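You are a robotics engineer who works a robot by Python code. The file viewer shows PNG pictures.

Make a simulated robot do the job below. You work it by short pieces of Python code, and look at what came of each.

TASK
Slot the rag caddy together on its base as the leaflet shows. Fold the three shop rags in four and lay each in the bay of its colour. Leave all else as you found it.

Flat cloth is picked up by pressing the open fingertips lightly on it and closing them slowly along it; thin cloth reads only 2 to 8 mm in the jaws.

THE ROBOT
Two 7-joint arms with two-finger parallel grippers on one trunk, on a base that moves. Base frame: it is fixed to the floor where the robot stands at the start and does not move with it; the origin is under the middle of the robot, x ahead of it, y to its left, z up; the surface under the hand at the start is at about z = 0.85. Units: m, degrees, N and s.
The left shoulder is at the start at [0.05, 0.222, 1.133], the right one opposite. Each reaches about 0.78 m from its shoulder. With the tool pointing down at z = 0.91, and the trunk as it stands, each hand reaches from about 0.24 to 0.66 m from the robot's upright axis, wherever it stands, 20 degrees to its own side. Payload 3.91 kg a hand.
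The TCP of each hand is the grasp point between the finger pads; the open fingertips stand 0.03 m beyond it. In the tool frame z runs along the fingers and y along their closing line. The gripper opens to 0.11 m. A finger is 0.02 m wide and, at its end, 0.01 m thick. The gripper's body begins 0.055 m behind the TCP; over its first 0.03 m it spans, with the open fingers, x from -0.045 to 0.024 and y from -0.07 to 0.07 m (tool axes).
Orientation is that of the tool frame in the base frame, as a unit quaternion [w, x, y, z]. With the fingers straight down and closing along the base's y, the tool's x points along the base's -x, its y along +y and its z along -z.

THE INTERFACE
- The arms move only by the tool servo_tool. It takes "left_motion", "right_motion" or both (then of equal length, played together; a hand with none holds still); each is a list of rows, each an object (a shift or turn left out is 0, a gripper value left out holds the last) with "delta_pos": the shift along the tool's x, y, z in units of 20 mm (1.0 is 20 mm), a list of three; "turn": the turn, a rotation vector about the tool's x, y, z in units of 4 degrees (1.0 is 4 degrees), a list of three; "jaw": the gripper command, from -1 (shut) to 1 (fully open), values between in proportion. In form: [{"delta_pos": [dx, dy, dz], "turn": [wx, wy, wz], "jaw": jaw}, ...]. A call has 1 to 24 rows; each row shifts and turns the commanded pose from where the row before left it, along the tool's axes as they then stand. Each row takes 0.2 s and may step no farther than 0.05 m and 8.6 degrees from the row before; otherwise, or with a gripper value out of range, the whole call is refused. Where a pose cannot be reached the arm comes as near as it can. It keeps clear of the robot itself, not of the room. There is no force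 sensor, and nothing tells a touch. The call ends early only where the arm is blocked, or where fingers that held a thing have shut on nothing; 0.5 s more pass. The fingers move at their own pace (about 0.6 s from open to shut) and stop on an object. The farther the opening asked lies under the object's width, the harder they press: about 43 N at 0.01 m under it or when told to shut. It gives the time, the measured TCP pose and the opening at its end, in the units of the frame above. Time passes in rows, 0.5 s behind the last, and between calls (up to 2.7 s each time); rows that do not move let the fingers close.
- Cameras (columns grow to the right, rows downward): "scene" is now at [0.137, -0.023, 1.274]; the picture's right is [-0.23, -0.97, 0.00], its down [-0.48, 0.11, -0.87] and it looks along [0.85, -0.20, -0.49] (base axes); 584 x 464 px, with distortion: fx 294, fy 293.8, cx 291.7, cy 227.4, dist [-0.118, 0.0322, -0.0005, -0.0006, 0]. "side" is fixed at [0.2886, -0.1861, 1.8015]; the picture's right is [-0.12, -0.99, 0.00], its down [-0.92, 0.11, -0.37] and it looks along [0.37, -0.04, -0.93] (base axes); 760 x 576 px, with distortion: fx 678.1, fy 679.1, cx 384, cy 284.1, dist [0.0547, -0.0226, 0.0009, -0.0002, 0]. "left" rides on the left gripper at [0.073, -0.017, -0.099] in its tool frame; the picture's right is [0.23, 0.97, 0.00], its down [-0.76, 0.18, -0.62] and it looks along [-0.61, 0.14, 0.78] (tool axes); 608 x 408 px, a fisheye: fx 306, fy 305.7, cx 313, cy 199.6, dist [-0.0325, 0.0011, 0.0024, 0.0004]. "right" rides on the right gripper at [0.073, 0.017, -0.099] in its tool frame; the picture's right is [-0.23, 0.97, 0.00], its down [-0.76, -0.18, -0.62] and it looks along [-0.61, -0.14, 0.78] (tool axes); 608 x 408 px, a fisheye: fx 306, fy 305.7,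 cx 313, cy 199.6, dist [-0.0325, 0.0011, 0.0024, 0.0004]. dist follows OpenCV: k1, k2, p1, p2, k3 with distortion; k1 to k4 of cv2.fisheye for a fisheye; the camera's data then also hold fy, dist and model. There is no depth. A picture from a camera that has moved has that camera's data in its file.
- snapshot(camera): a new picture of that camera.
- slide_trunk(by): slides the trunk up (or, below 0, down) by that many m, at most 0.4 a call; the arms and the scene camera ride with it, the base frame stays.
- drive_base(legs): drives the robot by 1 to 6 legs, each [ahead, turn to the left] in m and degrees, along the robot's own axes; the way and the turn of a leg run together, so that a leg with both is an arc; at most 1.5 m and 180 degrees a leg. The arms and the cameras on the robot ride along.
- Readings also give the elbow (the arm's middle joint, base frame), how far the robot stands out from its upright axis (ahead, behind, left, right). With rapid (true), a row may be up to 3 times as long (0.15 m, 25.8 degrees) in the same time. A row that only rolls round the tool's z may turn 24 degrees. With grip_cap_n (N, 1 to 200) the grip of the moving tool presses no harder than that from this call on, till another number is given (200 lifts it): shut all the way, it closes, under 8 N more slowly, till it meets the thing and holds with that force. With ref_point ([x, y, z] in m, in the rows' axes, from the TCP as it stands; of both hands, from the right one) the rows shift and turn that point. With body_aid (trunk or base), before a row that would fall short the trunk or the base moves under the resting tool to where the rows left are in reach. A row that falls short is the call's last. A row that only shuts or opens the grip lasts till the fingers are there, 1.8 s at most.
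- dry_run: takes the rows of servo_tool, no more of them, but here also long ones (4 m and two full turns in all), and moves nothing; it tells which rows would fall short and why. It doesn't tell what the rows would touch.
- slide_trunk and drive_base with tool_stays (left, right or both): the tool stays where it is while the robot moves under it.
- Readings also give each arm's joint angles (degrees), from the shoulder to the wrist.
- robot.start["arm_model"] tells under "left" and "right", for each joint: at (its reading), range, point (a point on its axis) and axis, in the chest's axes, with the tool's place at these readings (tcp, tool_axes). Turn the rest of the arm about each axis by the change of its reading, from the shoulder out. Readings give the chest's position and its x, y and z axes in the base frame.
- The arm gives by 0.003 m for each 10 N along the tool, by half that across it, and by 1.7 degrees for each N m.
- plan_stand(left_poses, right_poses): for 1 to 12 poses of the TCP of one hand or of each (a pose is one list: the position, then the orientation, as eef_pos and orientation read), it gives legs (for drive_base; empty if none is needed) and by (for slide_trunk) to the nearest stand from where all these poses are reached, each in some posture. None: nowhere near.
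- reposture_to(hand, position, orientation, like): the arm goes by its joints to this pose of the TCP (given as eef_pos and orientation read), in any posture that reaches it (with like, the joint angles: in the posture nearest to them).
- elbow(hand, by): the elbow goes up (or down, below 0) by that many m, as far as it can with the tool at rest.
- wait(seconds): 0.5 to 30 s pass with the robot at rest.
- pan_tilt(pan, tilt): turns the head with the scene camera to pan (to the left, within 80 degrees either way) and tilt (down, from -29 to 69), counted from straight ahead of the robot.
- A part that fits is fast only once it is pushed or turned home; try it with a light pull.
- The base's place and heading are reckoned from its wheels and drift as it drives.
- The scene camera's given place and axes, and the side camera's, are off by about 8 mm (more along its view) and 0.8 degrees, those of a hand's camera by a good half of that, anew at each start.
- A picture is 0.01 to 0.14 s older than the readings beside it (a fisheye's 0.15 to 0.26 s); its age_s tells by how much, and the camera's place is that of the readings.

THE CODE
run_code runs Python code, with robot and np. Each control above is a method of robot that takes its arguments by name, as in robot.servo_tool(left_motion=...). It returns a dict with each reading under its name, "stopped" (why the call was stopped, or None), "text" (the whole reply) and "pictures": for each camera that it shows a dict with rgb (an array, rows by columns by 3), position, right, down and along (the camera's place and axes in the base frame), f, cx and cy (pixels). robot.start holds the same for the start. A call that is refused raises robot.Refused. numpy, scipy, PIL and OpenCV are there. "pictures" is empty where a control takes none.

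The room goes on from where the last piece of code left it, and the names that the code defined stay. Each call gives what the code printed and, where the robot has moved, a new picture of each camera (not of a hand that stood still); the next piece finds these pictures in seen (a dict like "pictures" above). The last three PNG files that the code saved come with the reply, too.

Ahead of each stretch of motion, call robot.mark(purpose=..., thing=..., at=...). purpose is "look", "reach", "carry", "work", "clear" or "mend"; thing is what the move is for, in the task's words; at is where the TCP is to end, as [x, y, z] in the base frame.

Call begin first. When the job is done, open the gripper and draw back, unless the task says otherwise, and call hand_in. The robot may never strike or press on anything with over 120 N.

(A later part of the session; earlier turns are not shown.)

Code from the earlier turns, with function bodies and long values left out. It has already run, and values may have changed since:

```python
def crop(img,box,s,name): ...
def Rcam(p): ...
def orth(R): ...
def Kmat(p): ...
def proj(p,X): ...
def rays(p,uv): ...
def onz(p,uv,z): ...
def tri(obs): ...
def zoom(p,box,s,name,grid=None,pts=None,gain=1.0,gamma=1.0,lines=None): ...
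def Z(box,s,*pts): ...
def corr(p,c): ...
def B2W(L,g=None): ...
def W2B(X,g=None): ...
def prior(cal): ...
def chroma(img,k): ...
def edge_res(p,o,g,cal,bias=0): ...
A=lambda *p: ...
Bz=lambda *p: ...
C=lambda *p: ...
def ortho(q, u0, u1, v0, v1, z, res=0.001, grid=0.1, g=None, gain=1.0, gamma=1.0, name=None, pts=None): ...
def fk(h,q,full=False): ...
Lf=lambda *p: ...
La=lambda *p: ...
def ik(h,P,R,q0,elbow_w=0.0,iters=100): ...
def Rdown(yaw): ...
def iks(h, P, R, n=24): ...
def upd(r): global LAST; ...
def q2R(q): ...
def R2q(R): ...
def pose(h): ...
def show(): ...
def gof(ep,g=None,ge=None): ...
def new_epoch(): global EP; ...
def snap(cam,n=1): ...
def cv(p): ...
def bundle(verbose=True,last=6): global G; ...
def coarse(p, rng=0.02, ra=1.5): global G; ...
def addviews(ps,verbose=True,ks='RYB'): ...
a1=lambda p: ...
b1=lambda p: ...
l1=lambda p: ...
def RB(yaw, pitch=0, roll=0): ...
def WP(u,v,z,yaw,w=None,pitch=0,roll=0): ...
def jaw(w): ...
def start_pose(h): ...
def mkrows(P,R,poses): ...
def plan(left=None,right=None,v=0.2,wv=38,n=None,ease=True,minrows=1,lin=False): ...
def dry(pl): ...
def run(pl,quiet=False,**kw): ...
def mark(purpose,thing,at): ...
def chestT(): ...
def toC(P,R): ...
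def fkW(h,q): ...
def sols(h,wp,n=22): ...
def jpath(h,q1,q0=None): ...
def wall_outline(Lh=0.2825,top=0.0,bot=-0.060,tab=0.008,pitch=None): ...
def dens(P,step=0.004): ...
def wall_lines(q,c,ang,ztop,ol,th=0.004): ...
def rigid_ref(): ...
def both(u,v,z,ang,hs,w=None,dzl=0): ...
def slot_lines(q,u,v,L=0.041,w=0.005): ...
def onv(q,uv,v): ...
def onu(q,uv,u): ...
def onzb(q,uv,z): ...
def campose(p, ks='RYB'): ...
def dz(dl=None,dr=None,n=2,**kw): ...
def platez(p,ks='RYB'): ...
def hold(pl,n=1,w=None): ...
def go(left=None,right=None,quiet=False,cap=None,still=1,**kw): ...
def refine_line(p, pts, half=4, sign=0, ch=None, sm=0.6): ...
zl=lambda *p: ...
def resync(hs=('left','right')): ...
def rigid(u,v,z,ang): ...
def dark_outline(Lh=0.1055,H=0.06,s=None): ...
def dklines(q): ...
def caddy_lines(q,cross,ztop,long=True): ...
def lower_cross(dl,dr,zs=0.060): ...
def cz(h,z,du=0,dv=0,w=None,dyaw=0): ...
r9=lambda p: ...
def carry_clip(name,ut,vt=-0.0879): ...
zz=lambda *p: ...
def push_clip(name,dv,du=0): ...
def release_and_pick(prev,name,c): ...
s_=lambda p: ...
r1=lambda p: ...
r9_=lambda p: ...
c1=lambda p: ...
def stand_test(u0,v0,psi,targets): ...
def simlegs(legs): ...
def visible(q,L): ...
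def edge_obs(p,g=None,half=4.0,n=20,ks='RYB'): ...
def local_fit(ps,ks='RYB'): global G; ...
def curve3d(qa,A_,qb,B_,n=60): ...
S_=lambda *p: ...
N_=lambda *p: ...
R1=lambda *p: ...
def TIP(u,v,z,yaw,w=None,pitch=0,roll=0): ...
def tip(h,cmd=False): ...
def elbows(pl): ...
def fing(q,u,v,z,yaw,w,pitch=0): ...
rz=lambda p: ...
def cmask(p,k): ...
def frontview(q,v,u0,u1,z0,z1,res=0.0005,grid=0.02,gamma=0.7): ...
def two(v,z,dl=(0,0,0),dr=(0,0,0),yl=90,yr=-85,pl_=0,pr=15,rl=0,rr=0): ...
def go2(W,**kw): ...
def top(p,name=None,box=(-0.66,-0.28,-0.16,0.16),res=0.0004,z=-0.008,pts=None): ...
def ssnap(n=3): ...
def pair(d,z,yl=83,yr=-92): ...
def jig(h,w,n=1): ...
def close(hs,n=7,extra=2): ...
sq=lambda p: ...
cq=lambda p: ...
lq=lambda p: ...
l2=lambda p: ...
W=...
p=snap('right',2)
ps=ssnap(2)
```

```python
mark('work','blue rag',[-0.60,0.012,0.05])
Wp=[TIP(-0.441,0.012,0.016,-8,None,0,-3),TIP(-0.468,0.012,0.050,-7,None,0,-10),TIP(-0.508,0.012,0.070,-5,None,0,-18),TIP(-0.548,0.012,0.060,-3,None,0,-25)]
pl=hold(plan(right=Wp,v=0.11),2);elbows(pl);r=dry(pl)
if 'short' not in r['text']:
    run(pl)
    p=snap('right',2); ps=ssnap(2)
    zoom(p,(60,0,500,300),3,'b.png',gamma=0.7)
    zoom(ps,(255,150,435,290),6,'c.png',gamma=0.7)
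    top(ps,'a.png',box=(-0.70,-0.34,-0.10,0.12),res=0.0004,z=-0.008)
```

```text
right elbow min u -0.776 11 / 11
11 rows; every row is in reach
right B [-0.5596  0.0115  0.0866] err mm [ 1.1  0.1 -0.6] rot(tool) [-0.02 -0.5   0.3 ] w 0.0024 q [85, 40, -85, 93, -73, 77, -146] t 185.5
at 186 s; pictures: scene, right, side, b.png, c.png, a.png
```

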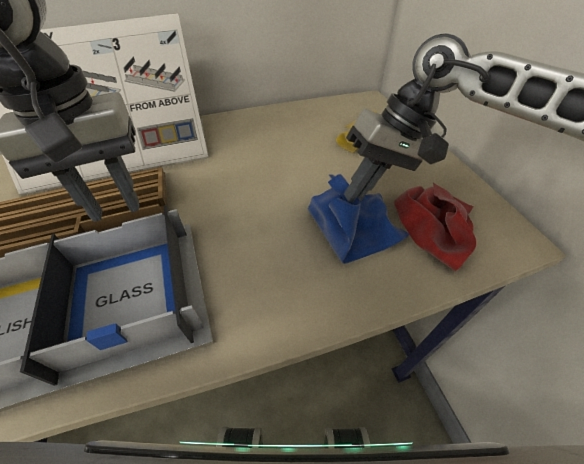

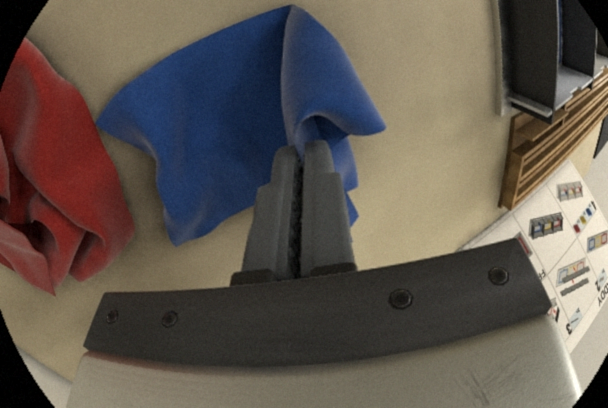

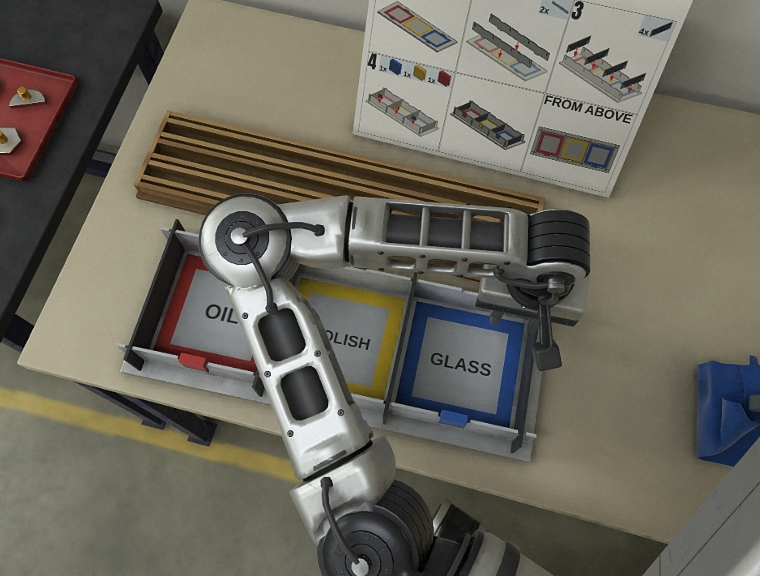

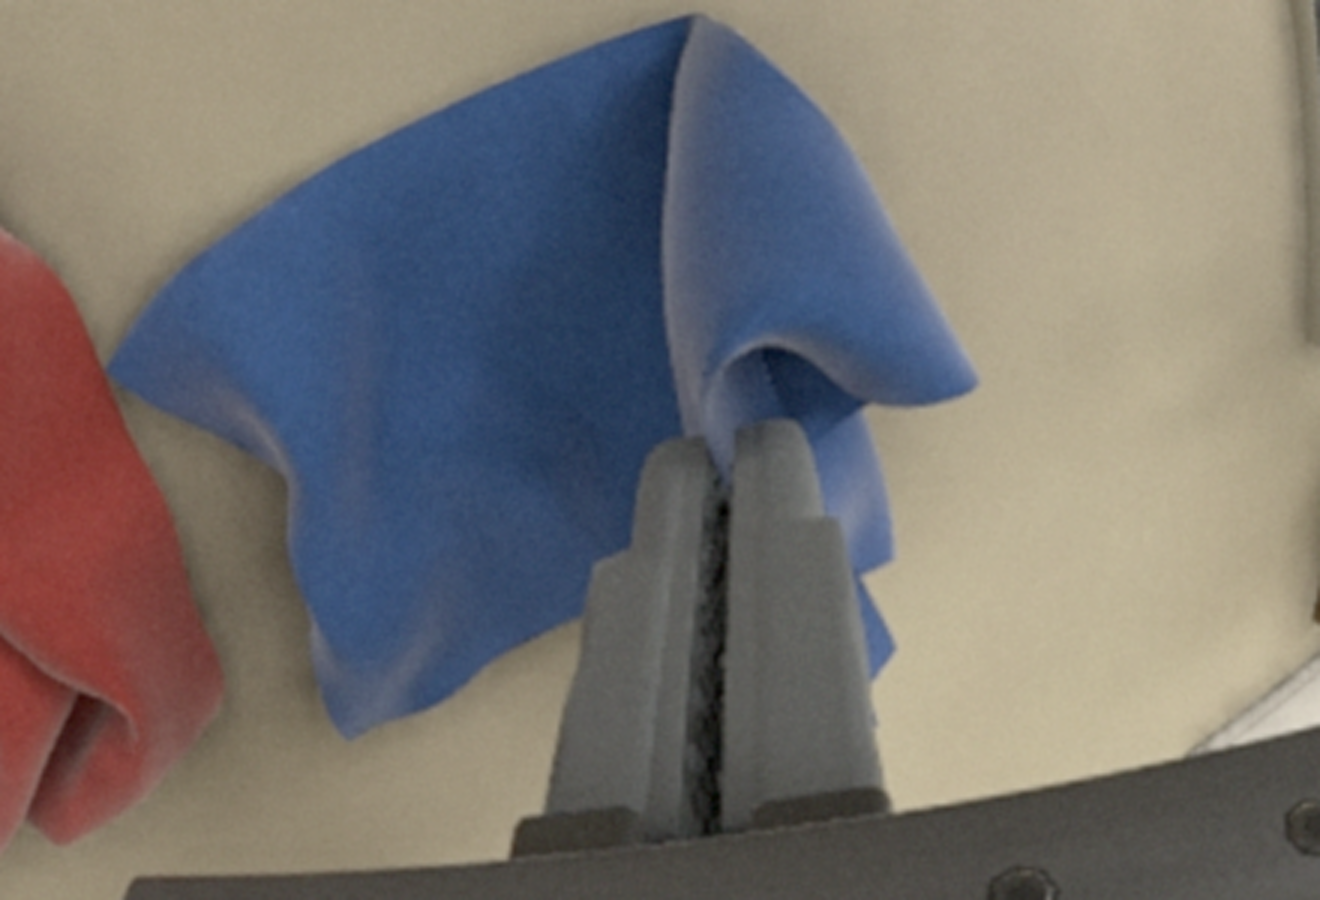

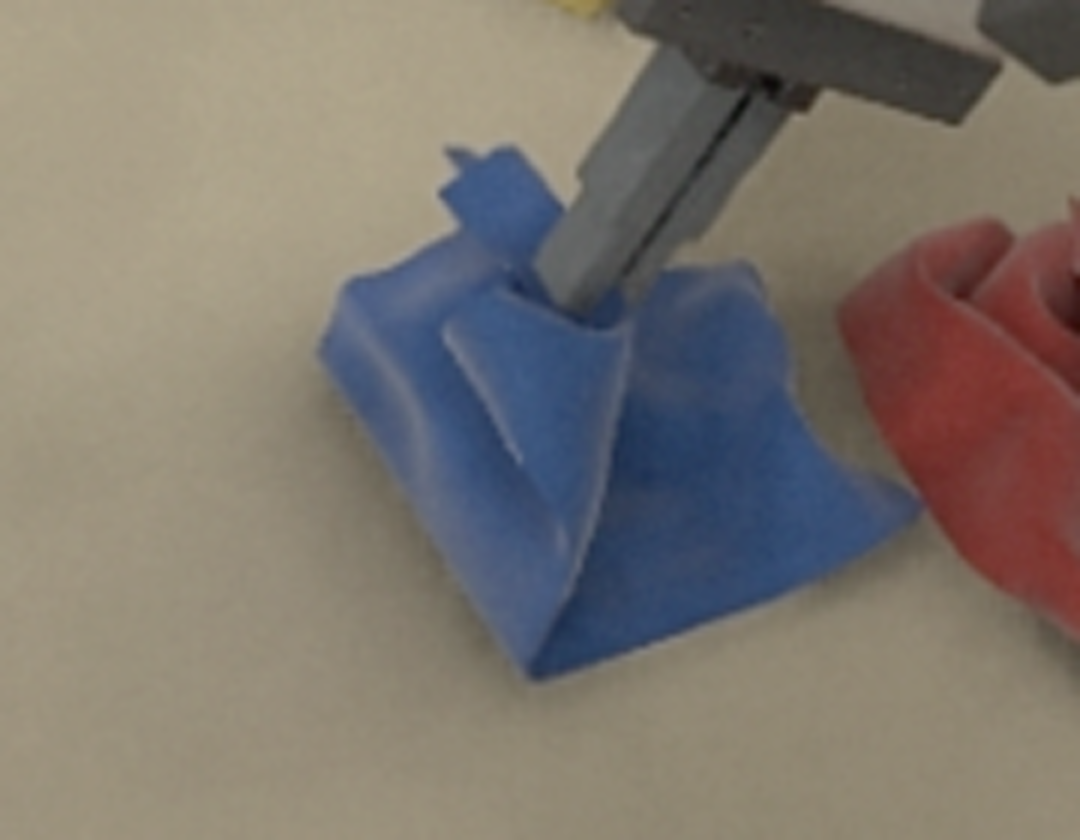

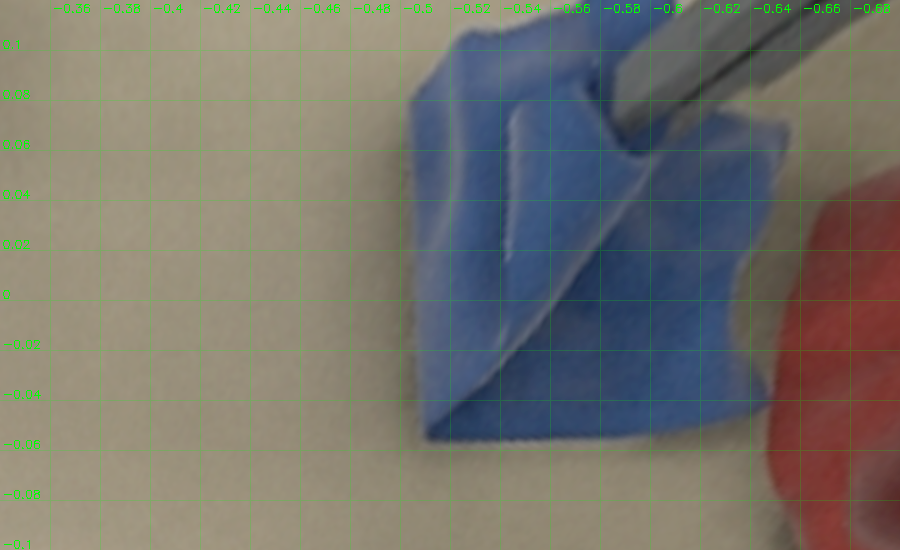

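```python
go(right=[TIP(-0.577,0.012,0.047,-2,None,0,-31),TIP(-0.600,0.012,0.032,-2,None,0,-35)],v=0.09,still=2)
p=snap('right',2); ps=ssnap(2); pl_=snap('left',2)
zoom(p,(60,0,500,300),3,'b.png',gamma=0.7)
zoom(ps,(275,150,435,290),6,'c.png',gamma=0.7)
top(ps,'a.png',box=(-0.70,-0.44,-0.10,0.12),res=0.0004,z=-0.004)
```

```text
right B [-0.6163  0.0117  0.0557] err mm [ 0.9  0.3 -0.9] rot(tool) [-0.22 -0.35  0.03] w 0.0024 q [78, 45, -83, 82, -64, 77, -166] t 187.0
  chest tilt 0.0 -0.0001
at 187 s; pictures: scene, right, side, b.png, c.png, a.png
```

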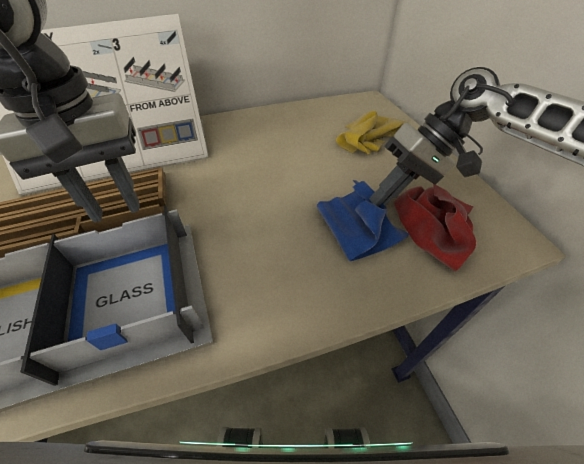

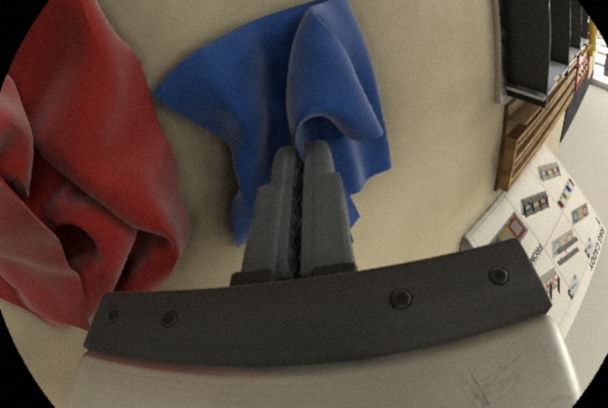

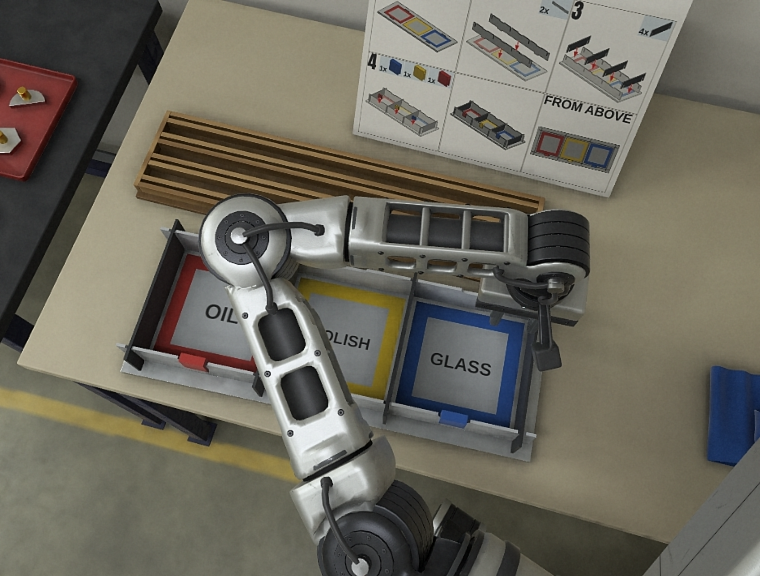

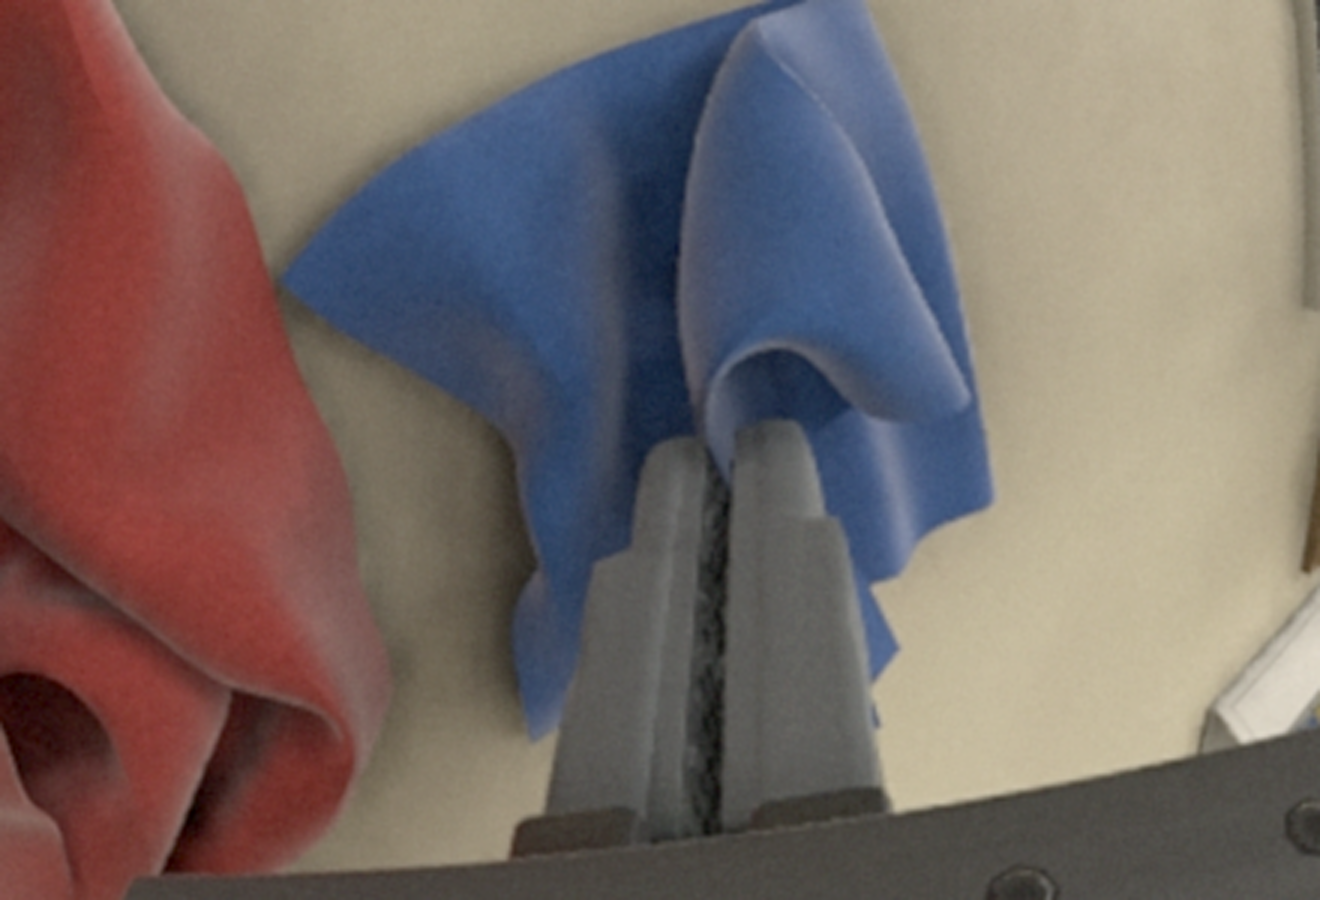

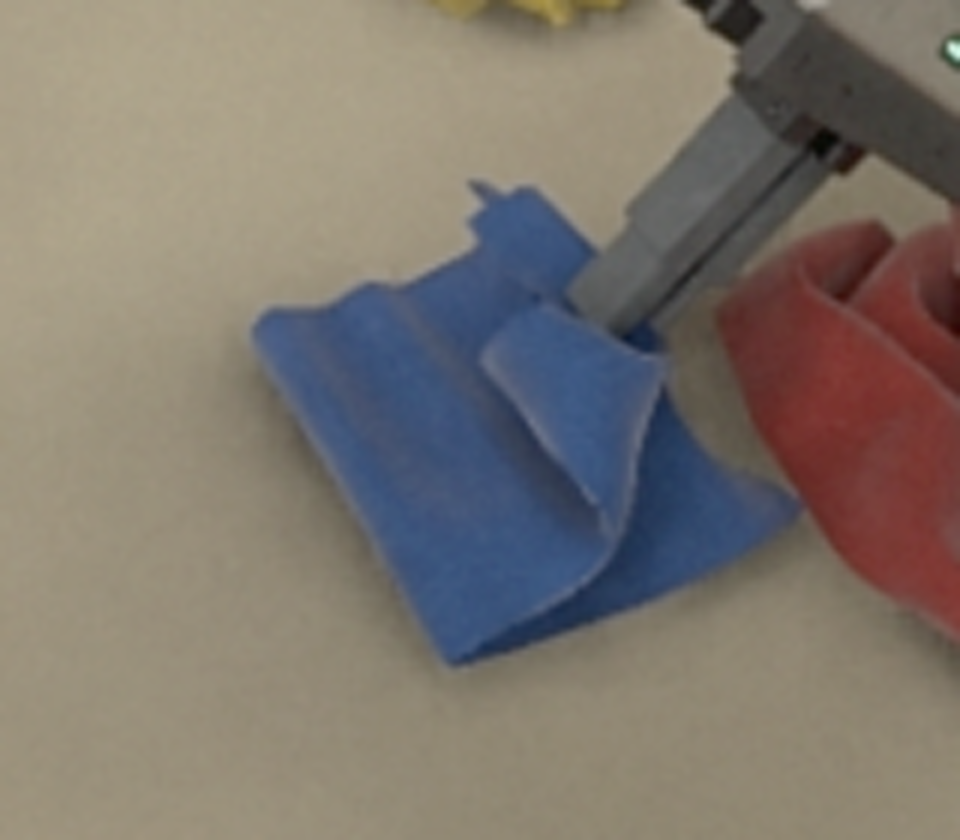

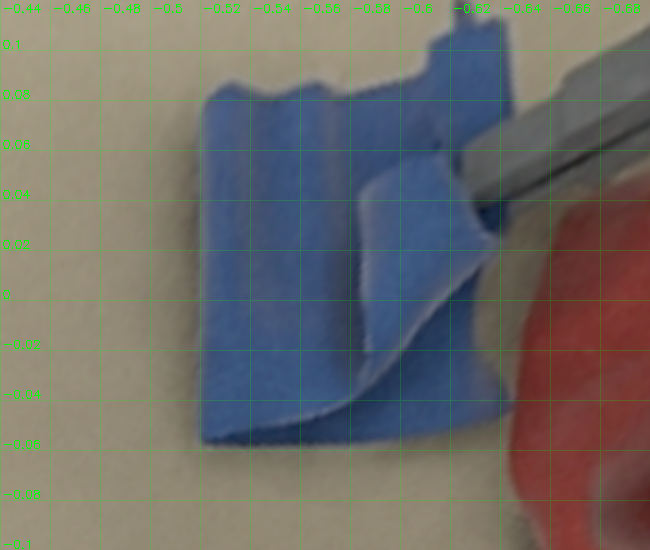

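```python
mark('clear','blue rag',[-0.68,0.012,0.14])
P,R=start_pose('right')
pl={'right':[TIP(-0.600,0.012,0.036,-2,0.015,0,-35),TIP(-0.601,0.012,0.041,-2,0.03,0,-35),TIP(-0.606,0.012,0.048,-2,0.035,0,-34),TIP(-0.617,0.012,0.060,-3,0.035,0,-31),TIP(-0.632,0.012,0.077,-4,0.035,0,-26),TIP(-0.652,0.012,0.098,-6,0.035,0,-19),TIP(-0.67,0.012,0.115,-8,0.035,0,-12),TIP(-0.68,0.012,0.122,-9,0.035,0,-8)]}
pl=hold(pl,2);elbows(pl);r=dry(pl)
if 'short' not in r['text']:
    run(pl)
    p=snap('right',2); ps=ssnap(2)
    zoom(p,(160,0,560,260),3,'b.png',gamma=0.7)
    zoom(ps,(295,170,435,290),7,'c.png',gamma=0.7)
    top(ps,'a.png',box=(-0.70,-0.44,-0.10,0.12),res=0.0004,z=-0.002)
```

```text
right elbow min u -0.793 10 / 10
10 rows; every row is in reach
right B [-0.6837  0.0114  0.1511] err mm [ 0.4  0.  -0.7] rot(tool) [ 0.02 -0.26  0.14] w 0.0354 q [96, 44, -86, 84, -79, 94, -150] t 189.1
at 189 s; pictures: scene, right, side, b.png, c.png, a.png
```

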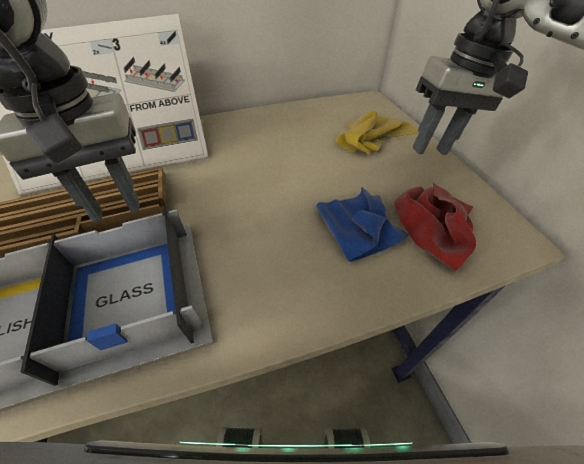

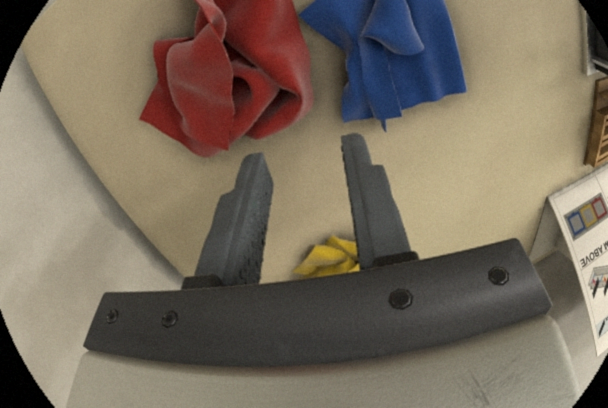

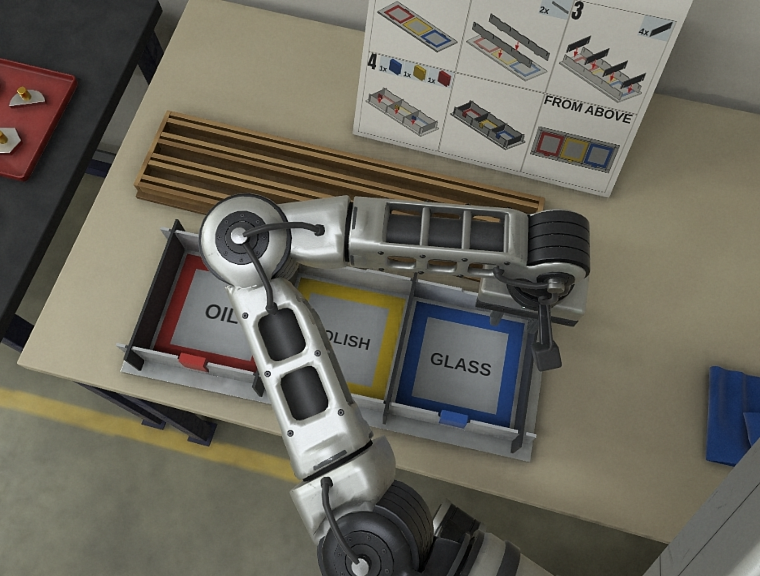

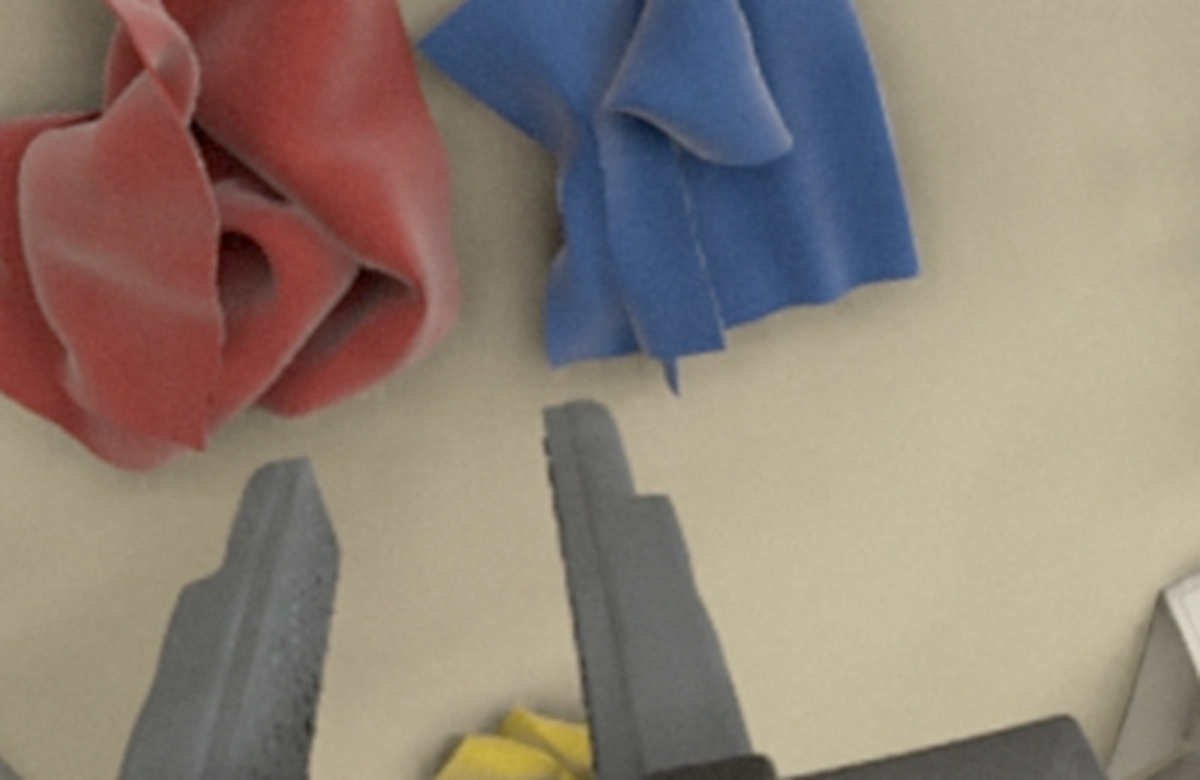

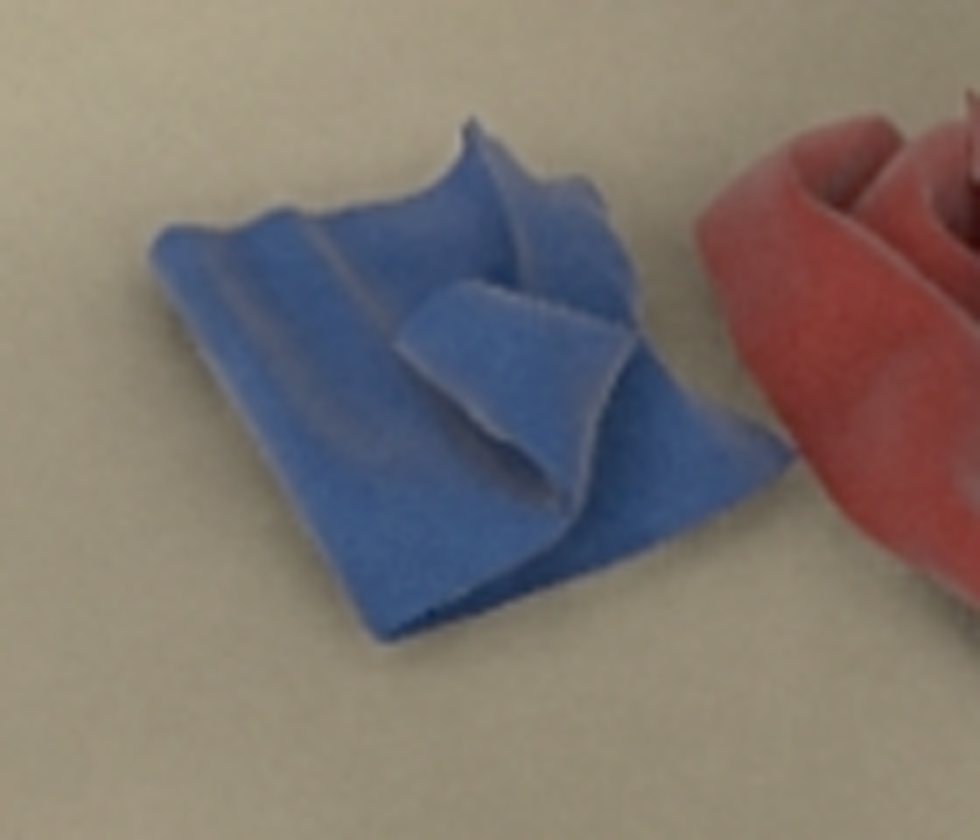

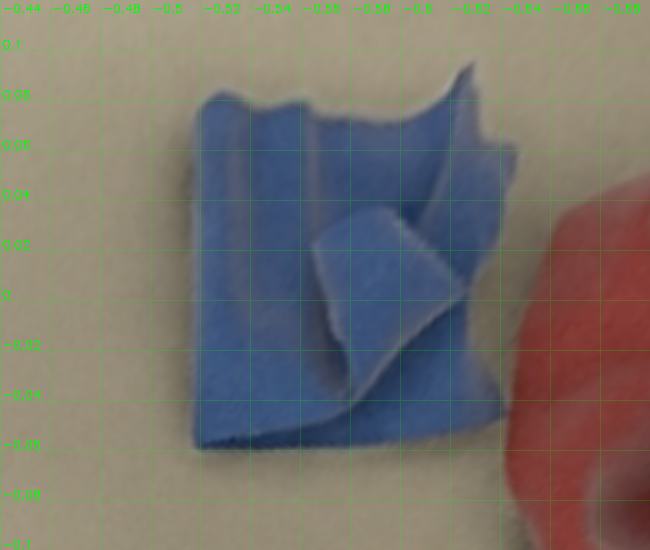

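```python
pl_=snap('left',3); psd=snap('side',3); p=snap('right',4); ps=ssnap(4)
qs,qr=cv(ps),cv(p)
for nm,a,b in [('earcorner',(400,345),(790,145)),('bump',(470,283),(735,163)),('turn',(635,335),(607,108)),('fartip',(472,118),(677,393)),('lowerfar',(590,180),(553,365)),('lowernear',(795,457),(420,45)),('creasefar',(155,255),(916,273))]:
    X,e=tri([(qs,Z((295,170),7,a)[0]),(qr,Z((160,0),3,b)[0])]);print(nm,W2B(X)[0].round(4),e)
zoom(psd,(690,350,760,480),7,'a.png',gamma=0.6)
zoom(p,(280,0,490,150),6,'b.png',gamma=0.7)
zoom(pl_,(0,0,160,200),5,'c.png',gamma=0.7)
```

```text
earcorner [-0.5595  0.0154  0.0091] [array([-0.7, -0.8]), array([-1.5, -1.5])]
bump [-0.5801  0.0154  0.0202] [array([0.7, 0.7]), array([1.5, 1.5])]
turn [-0.6101 -0.0118  0.0191] [array([-0.1, -0.1]), array([-0.2, -0.1])]
fartip [-0.6154  0.0773  0.0157] [array([-0., -0.]), array([-0., -0.])]
lowerfar [-0.6466  0.0609 -0.0017] [array([-0.4, -0.5]), array([-1., -1.])]
lowernear [-0.6459 -0.0424 -0.0082] [array([-0.2, -0.1]), array([-0.4, -0.2])]
creasefar [-0.5192  0.0739  0.0006] [array([-0.4, -0.6]), array([-0.9, -1.1])]
at 189 s; pictures: a.png, b.png, c.png
```

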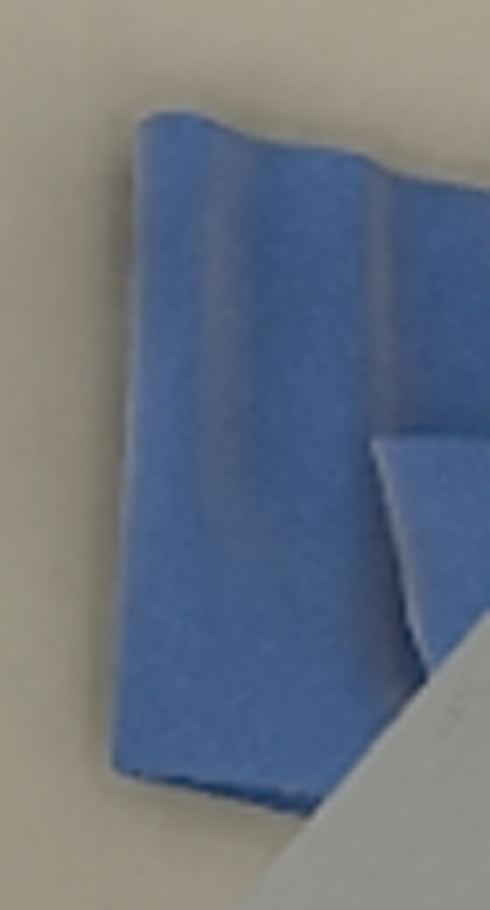

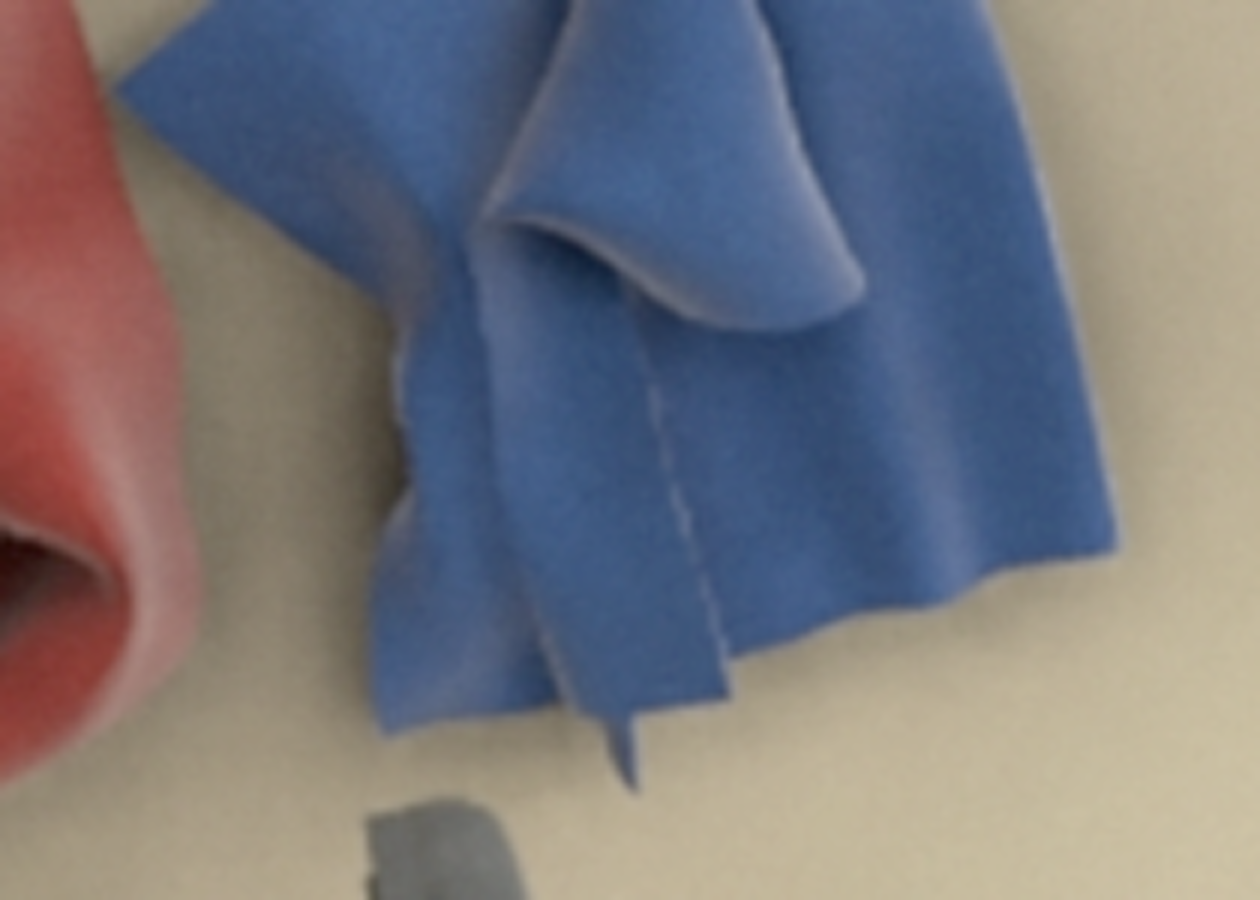

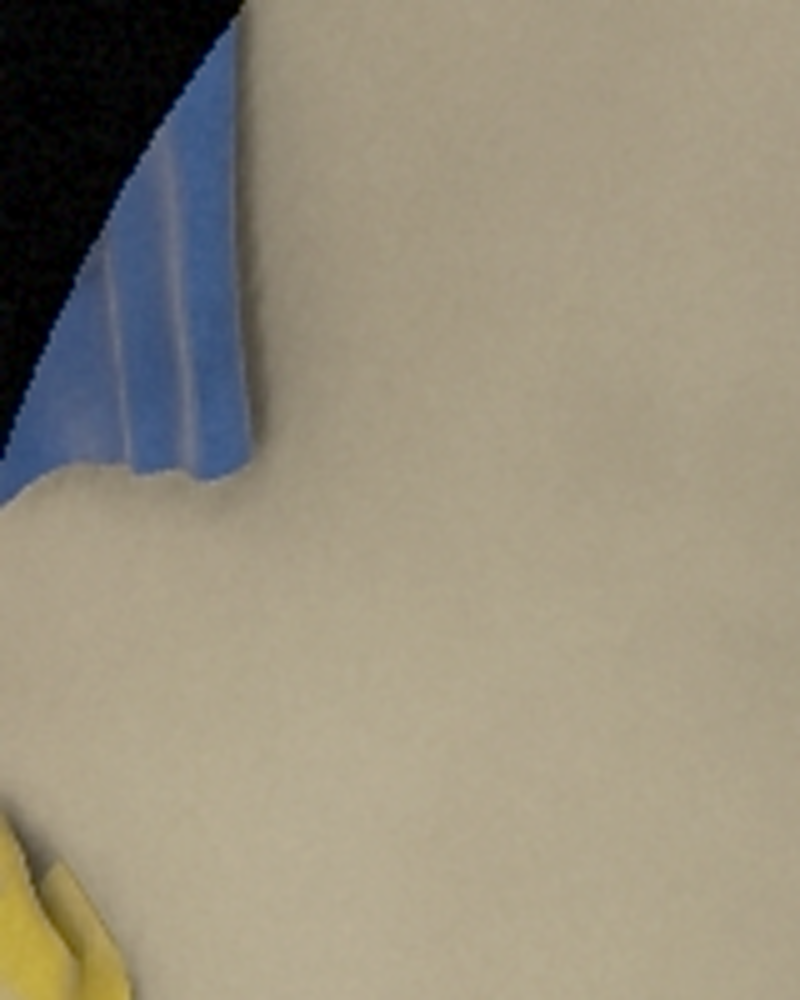

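```python
mark('reach','blue rag',[-0.53,0.006,0.02])
pl=hold(plan(left=[TIP(-0.40,0.015,0.11,0,0.03,0,2),TIP(-0.51,0.006,0.055,0,0.03,0,4),TIP(-0.5305,0.005,0.018,0,0.03,0,4)],v=[0.27,0.22,0.12]),2)
r=dry(pl)
if 'short' not in r['text']:
    run(pl)
    p=snap('left',2); q=cv(p)
    zoom(p,(130,0,450,260),4,'a.png',gamma=0.7,lines=fing(q,-0.5305,0.005,-0.005,0,0.03))
    top(p,'b.png',box=(-0.68,-0.46,-0.08,0.10),res=0.00025,z=-0.002)
```

```text
13 rows; every row is in reach
left B [-0.5281  0.0048  0.0467] err mm [ 0.4 -0.2 -1.3] rot(tool) [-0.25  0.18 -0.25] w 0.03 q [96, 0, -105, 78, -81, 73, -84] t 191.8
at 192 s; pictures: scene, left, side, a.png, b.png
```

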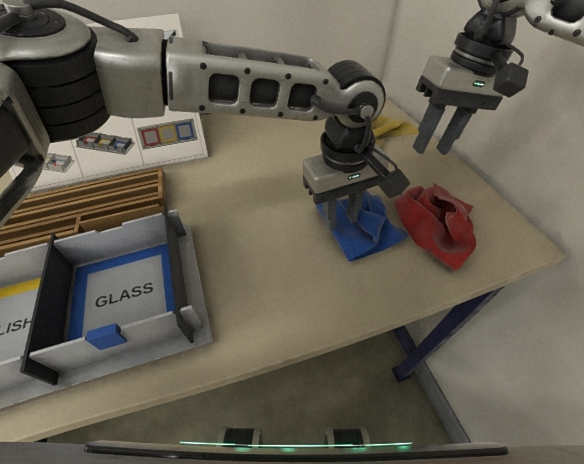

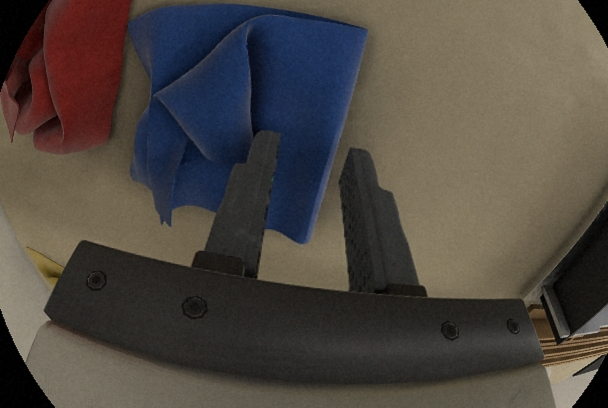

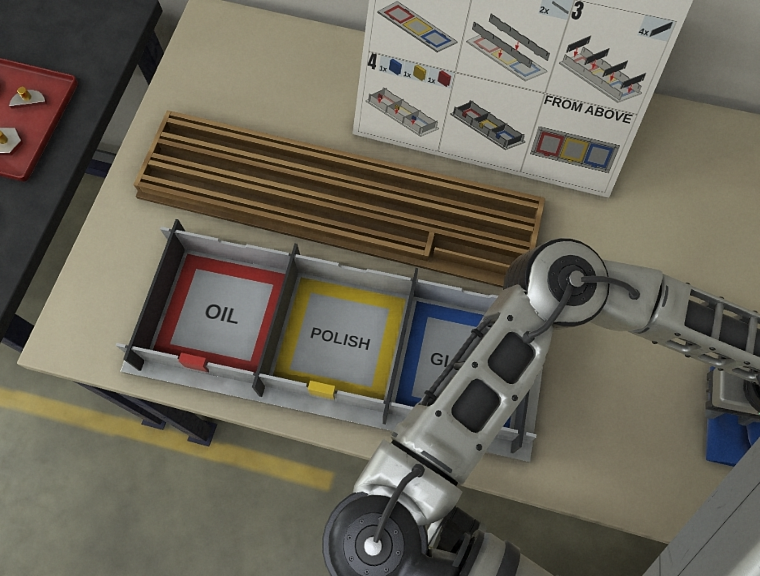

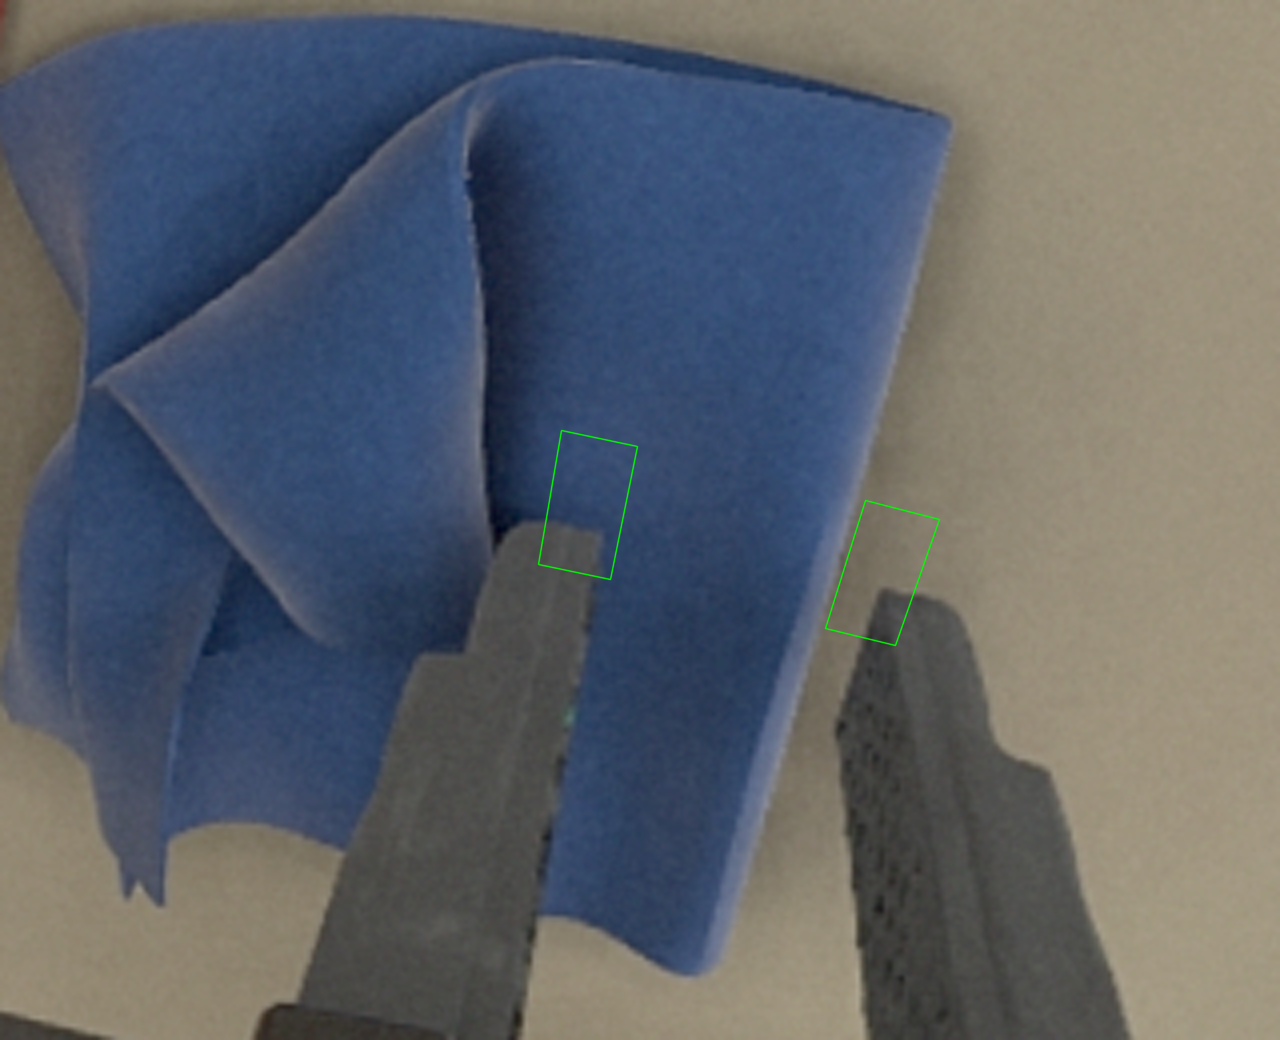

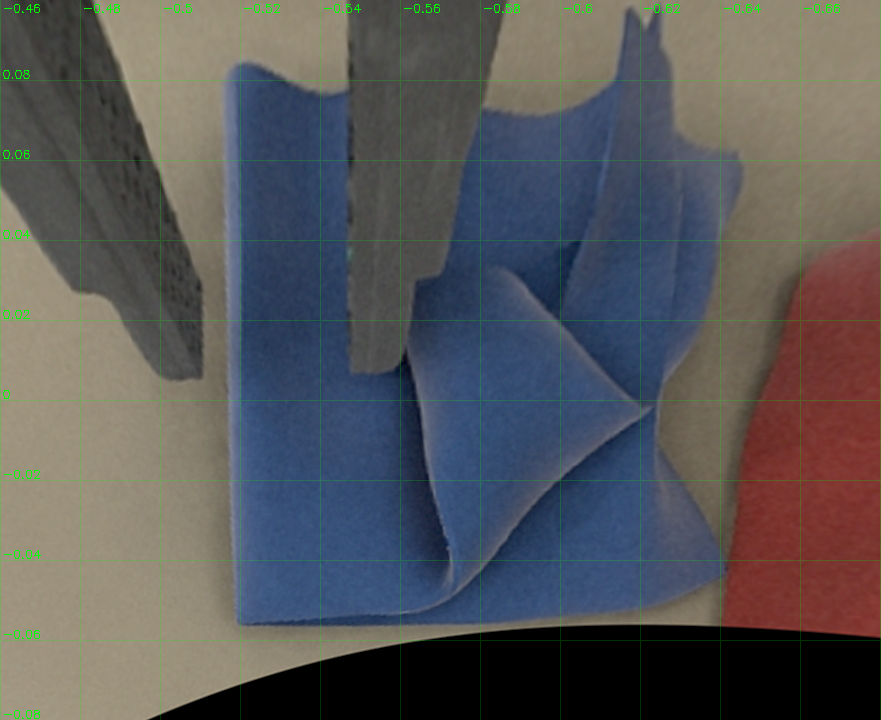

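```python
go(left=[TIP(-0.530,0.006,-0.0097,0,0.03,0,4)],v=0.06,still=1)
print(tip('left'))
close(['left'],n=3,extra=1)
p=snap('left',2); pr=snap('right',2)
zoom(p,(130,0,450,260),4,'a.png',gamma=0.7)
zoom(pr,(280,0,520,170),5,'b.png',gamma=0.7)
```

```text
left B [-0.5272  0.0051  0.0199] err mm [ 0.7 -0.9 -0.4] rot(tool) [-0.25  0.18 -0.25] w 0.03 q [94, 0, -107, 77, -83, 71, -84] t 192.7
  chest tilt 0.0 0.0
[-0.52918847  0.0049579  -0.01008117]
left B [-0.5281  0.0058  0.0249] err mm [-0.2 -0.2  4.6] rot(tool) [ 0.32  0.08 -0.36] w 0.0036 q [94, 0, -106, 77, -83, 71, -84] t 195.2
[('left', [-0.5304, 0.0057, -0.0051])] took 2.5
at 195 s; pictures: scene, left, side, a.png, b.png
```

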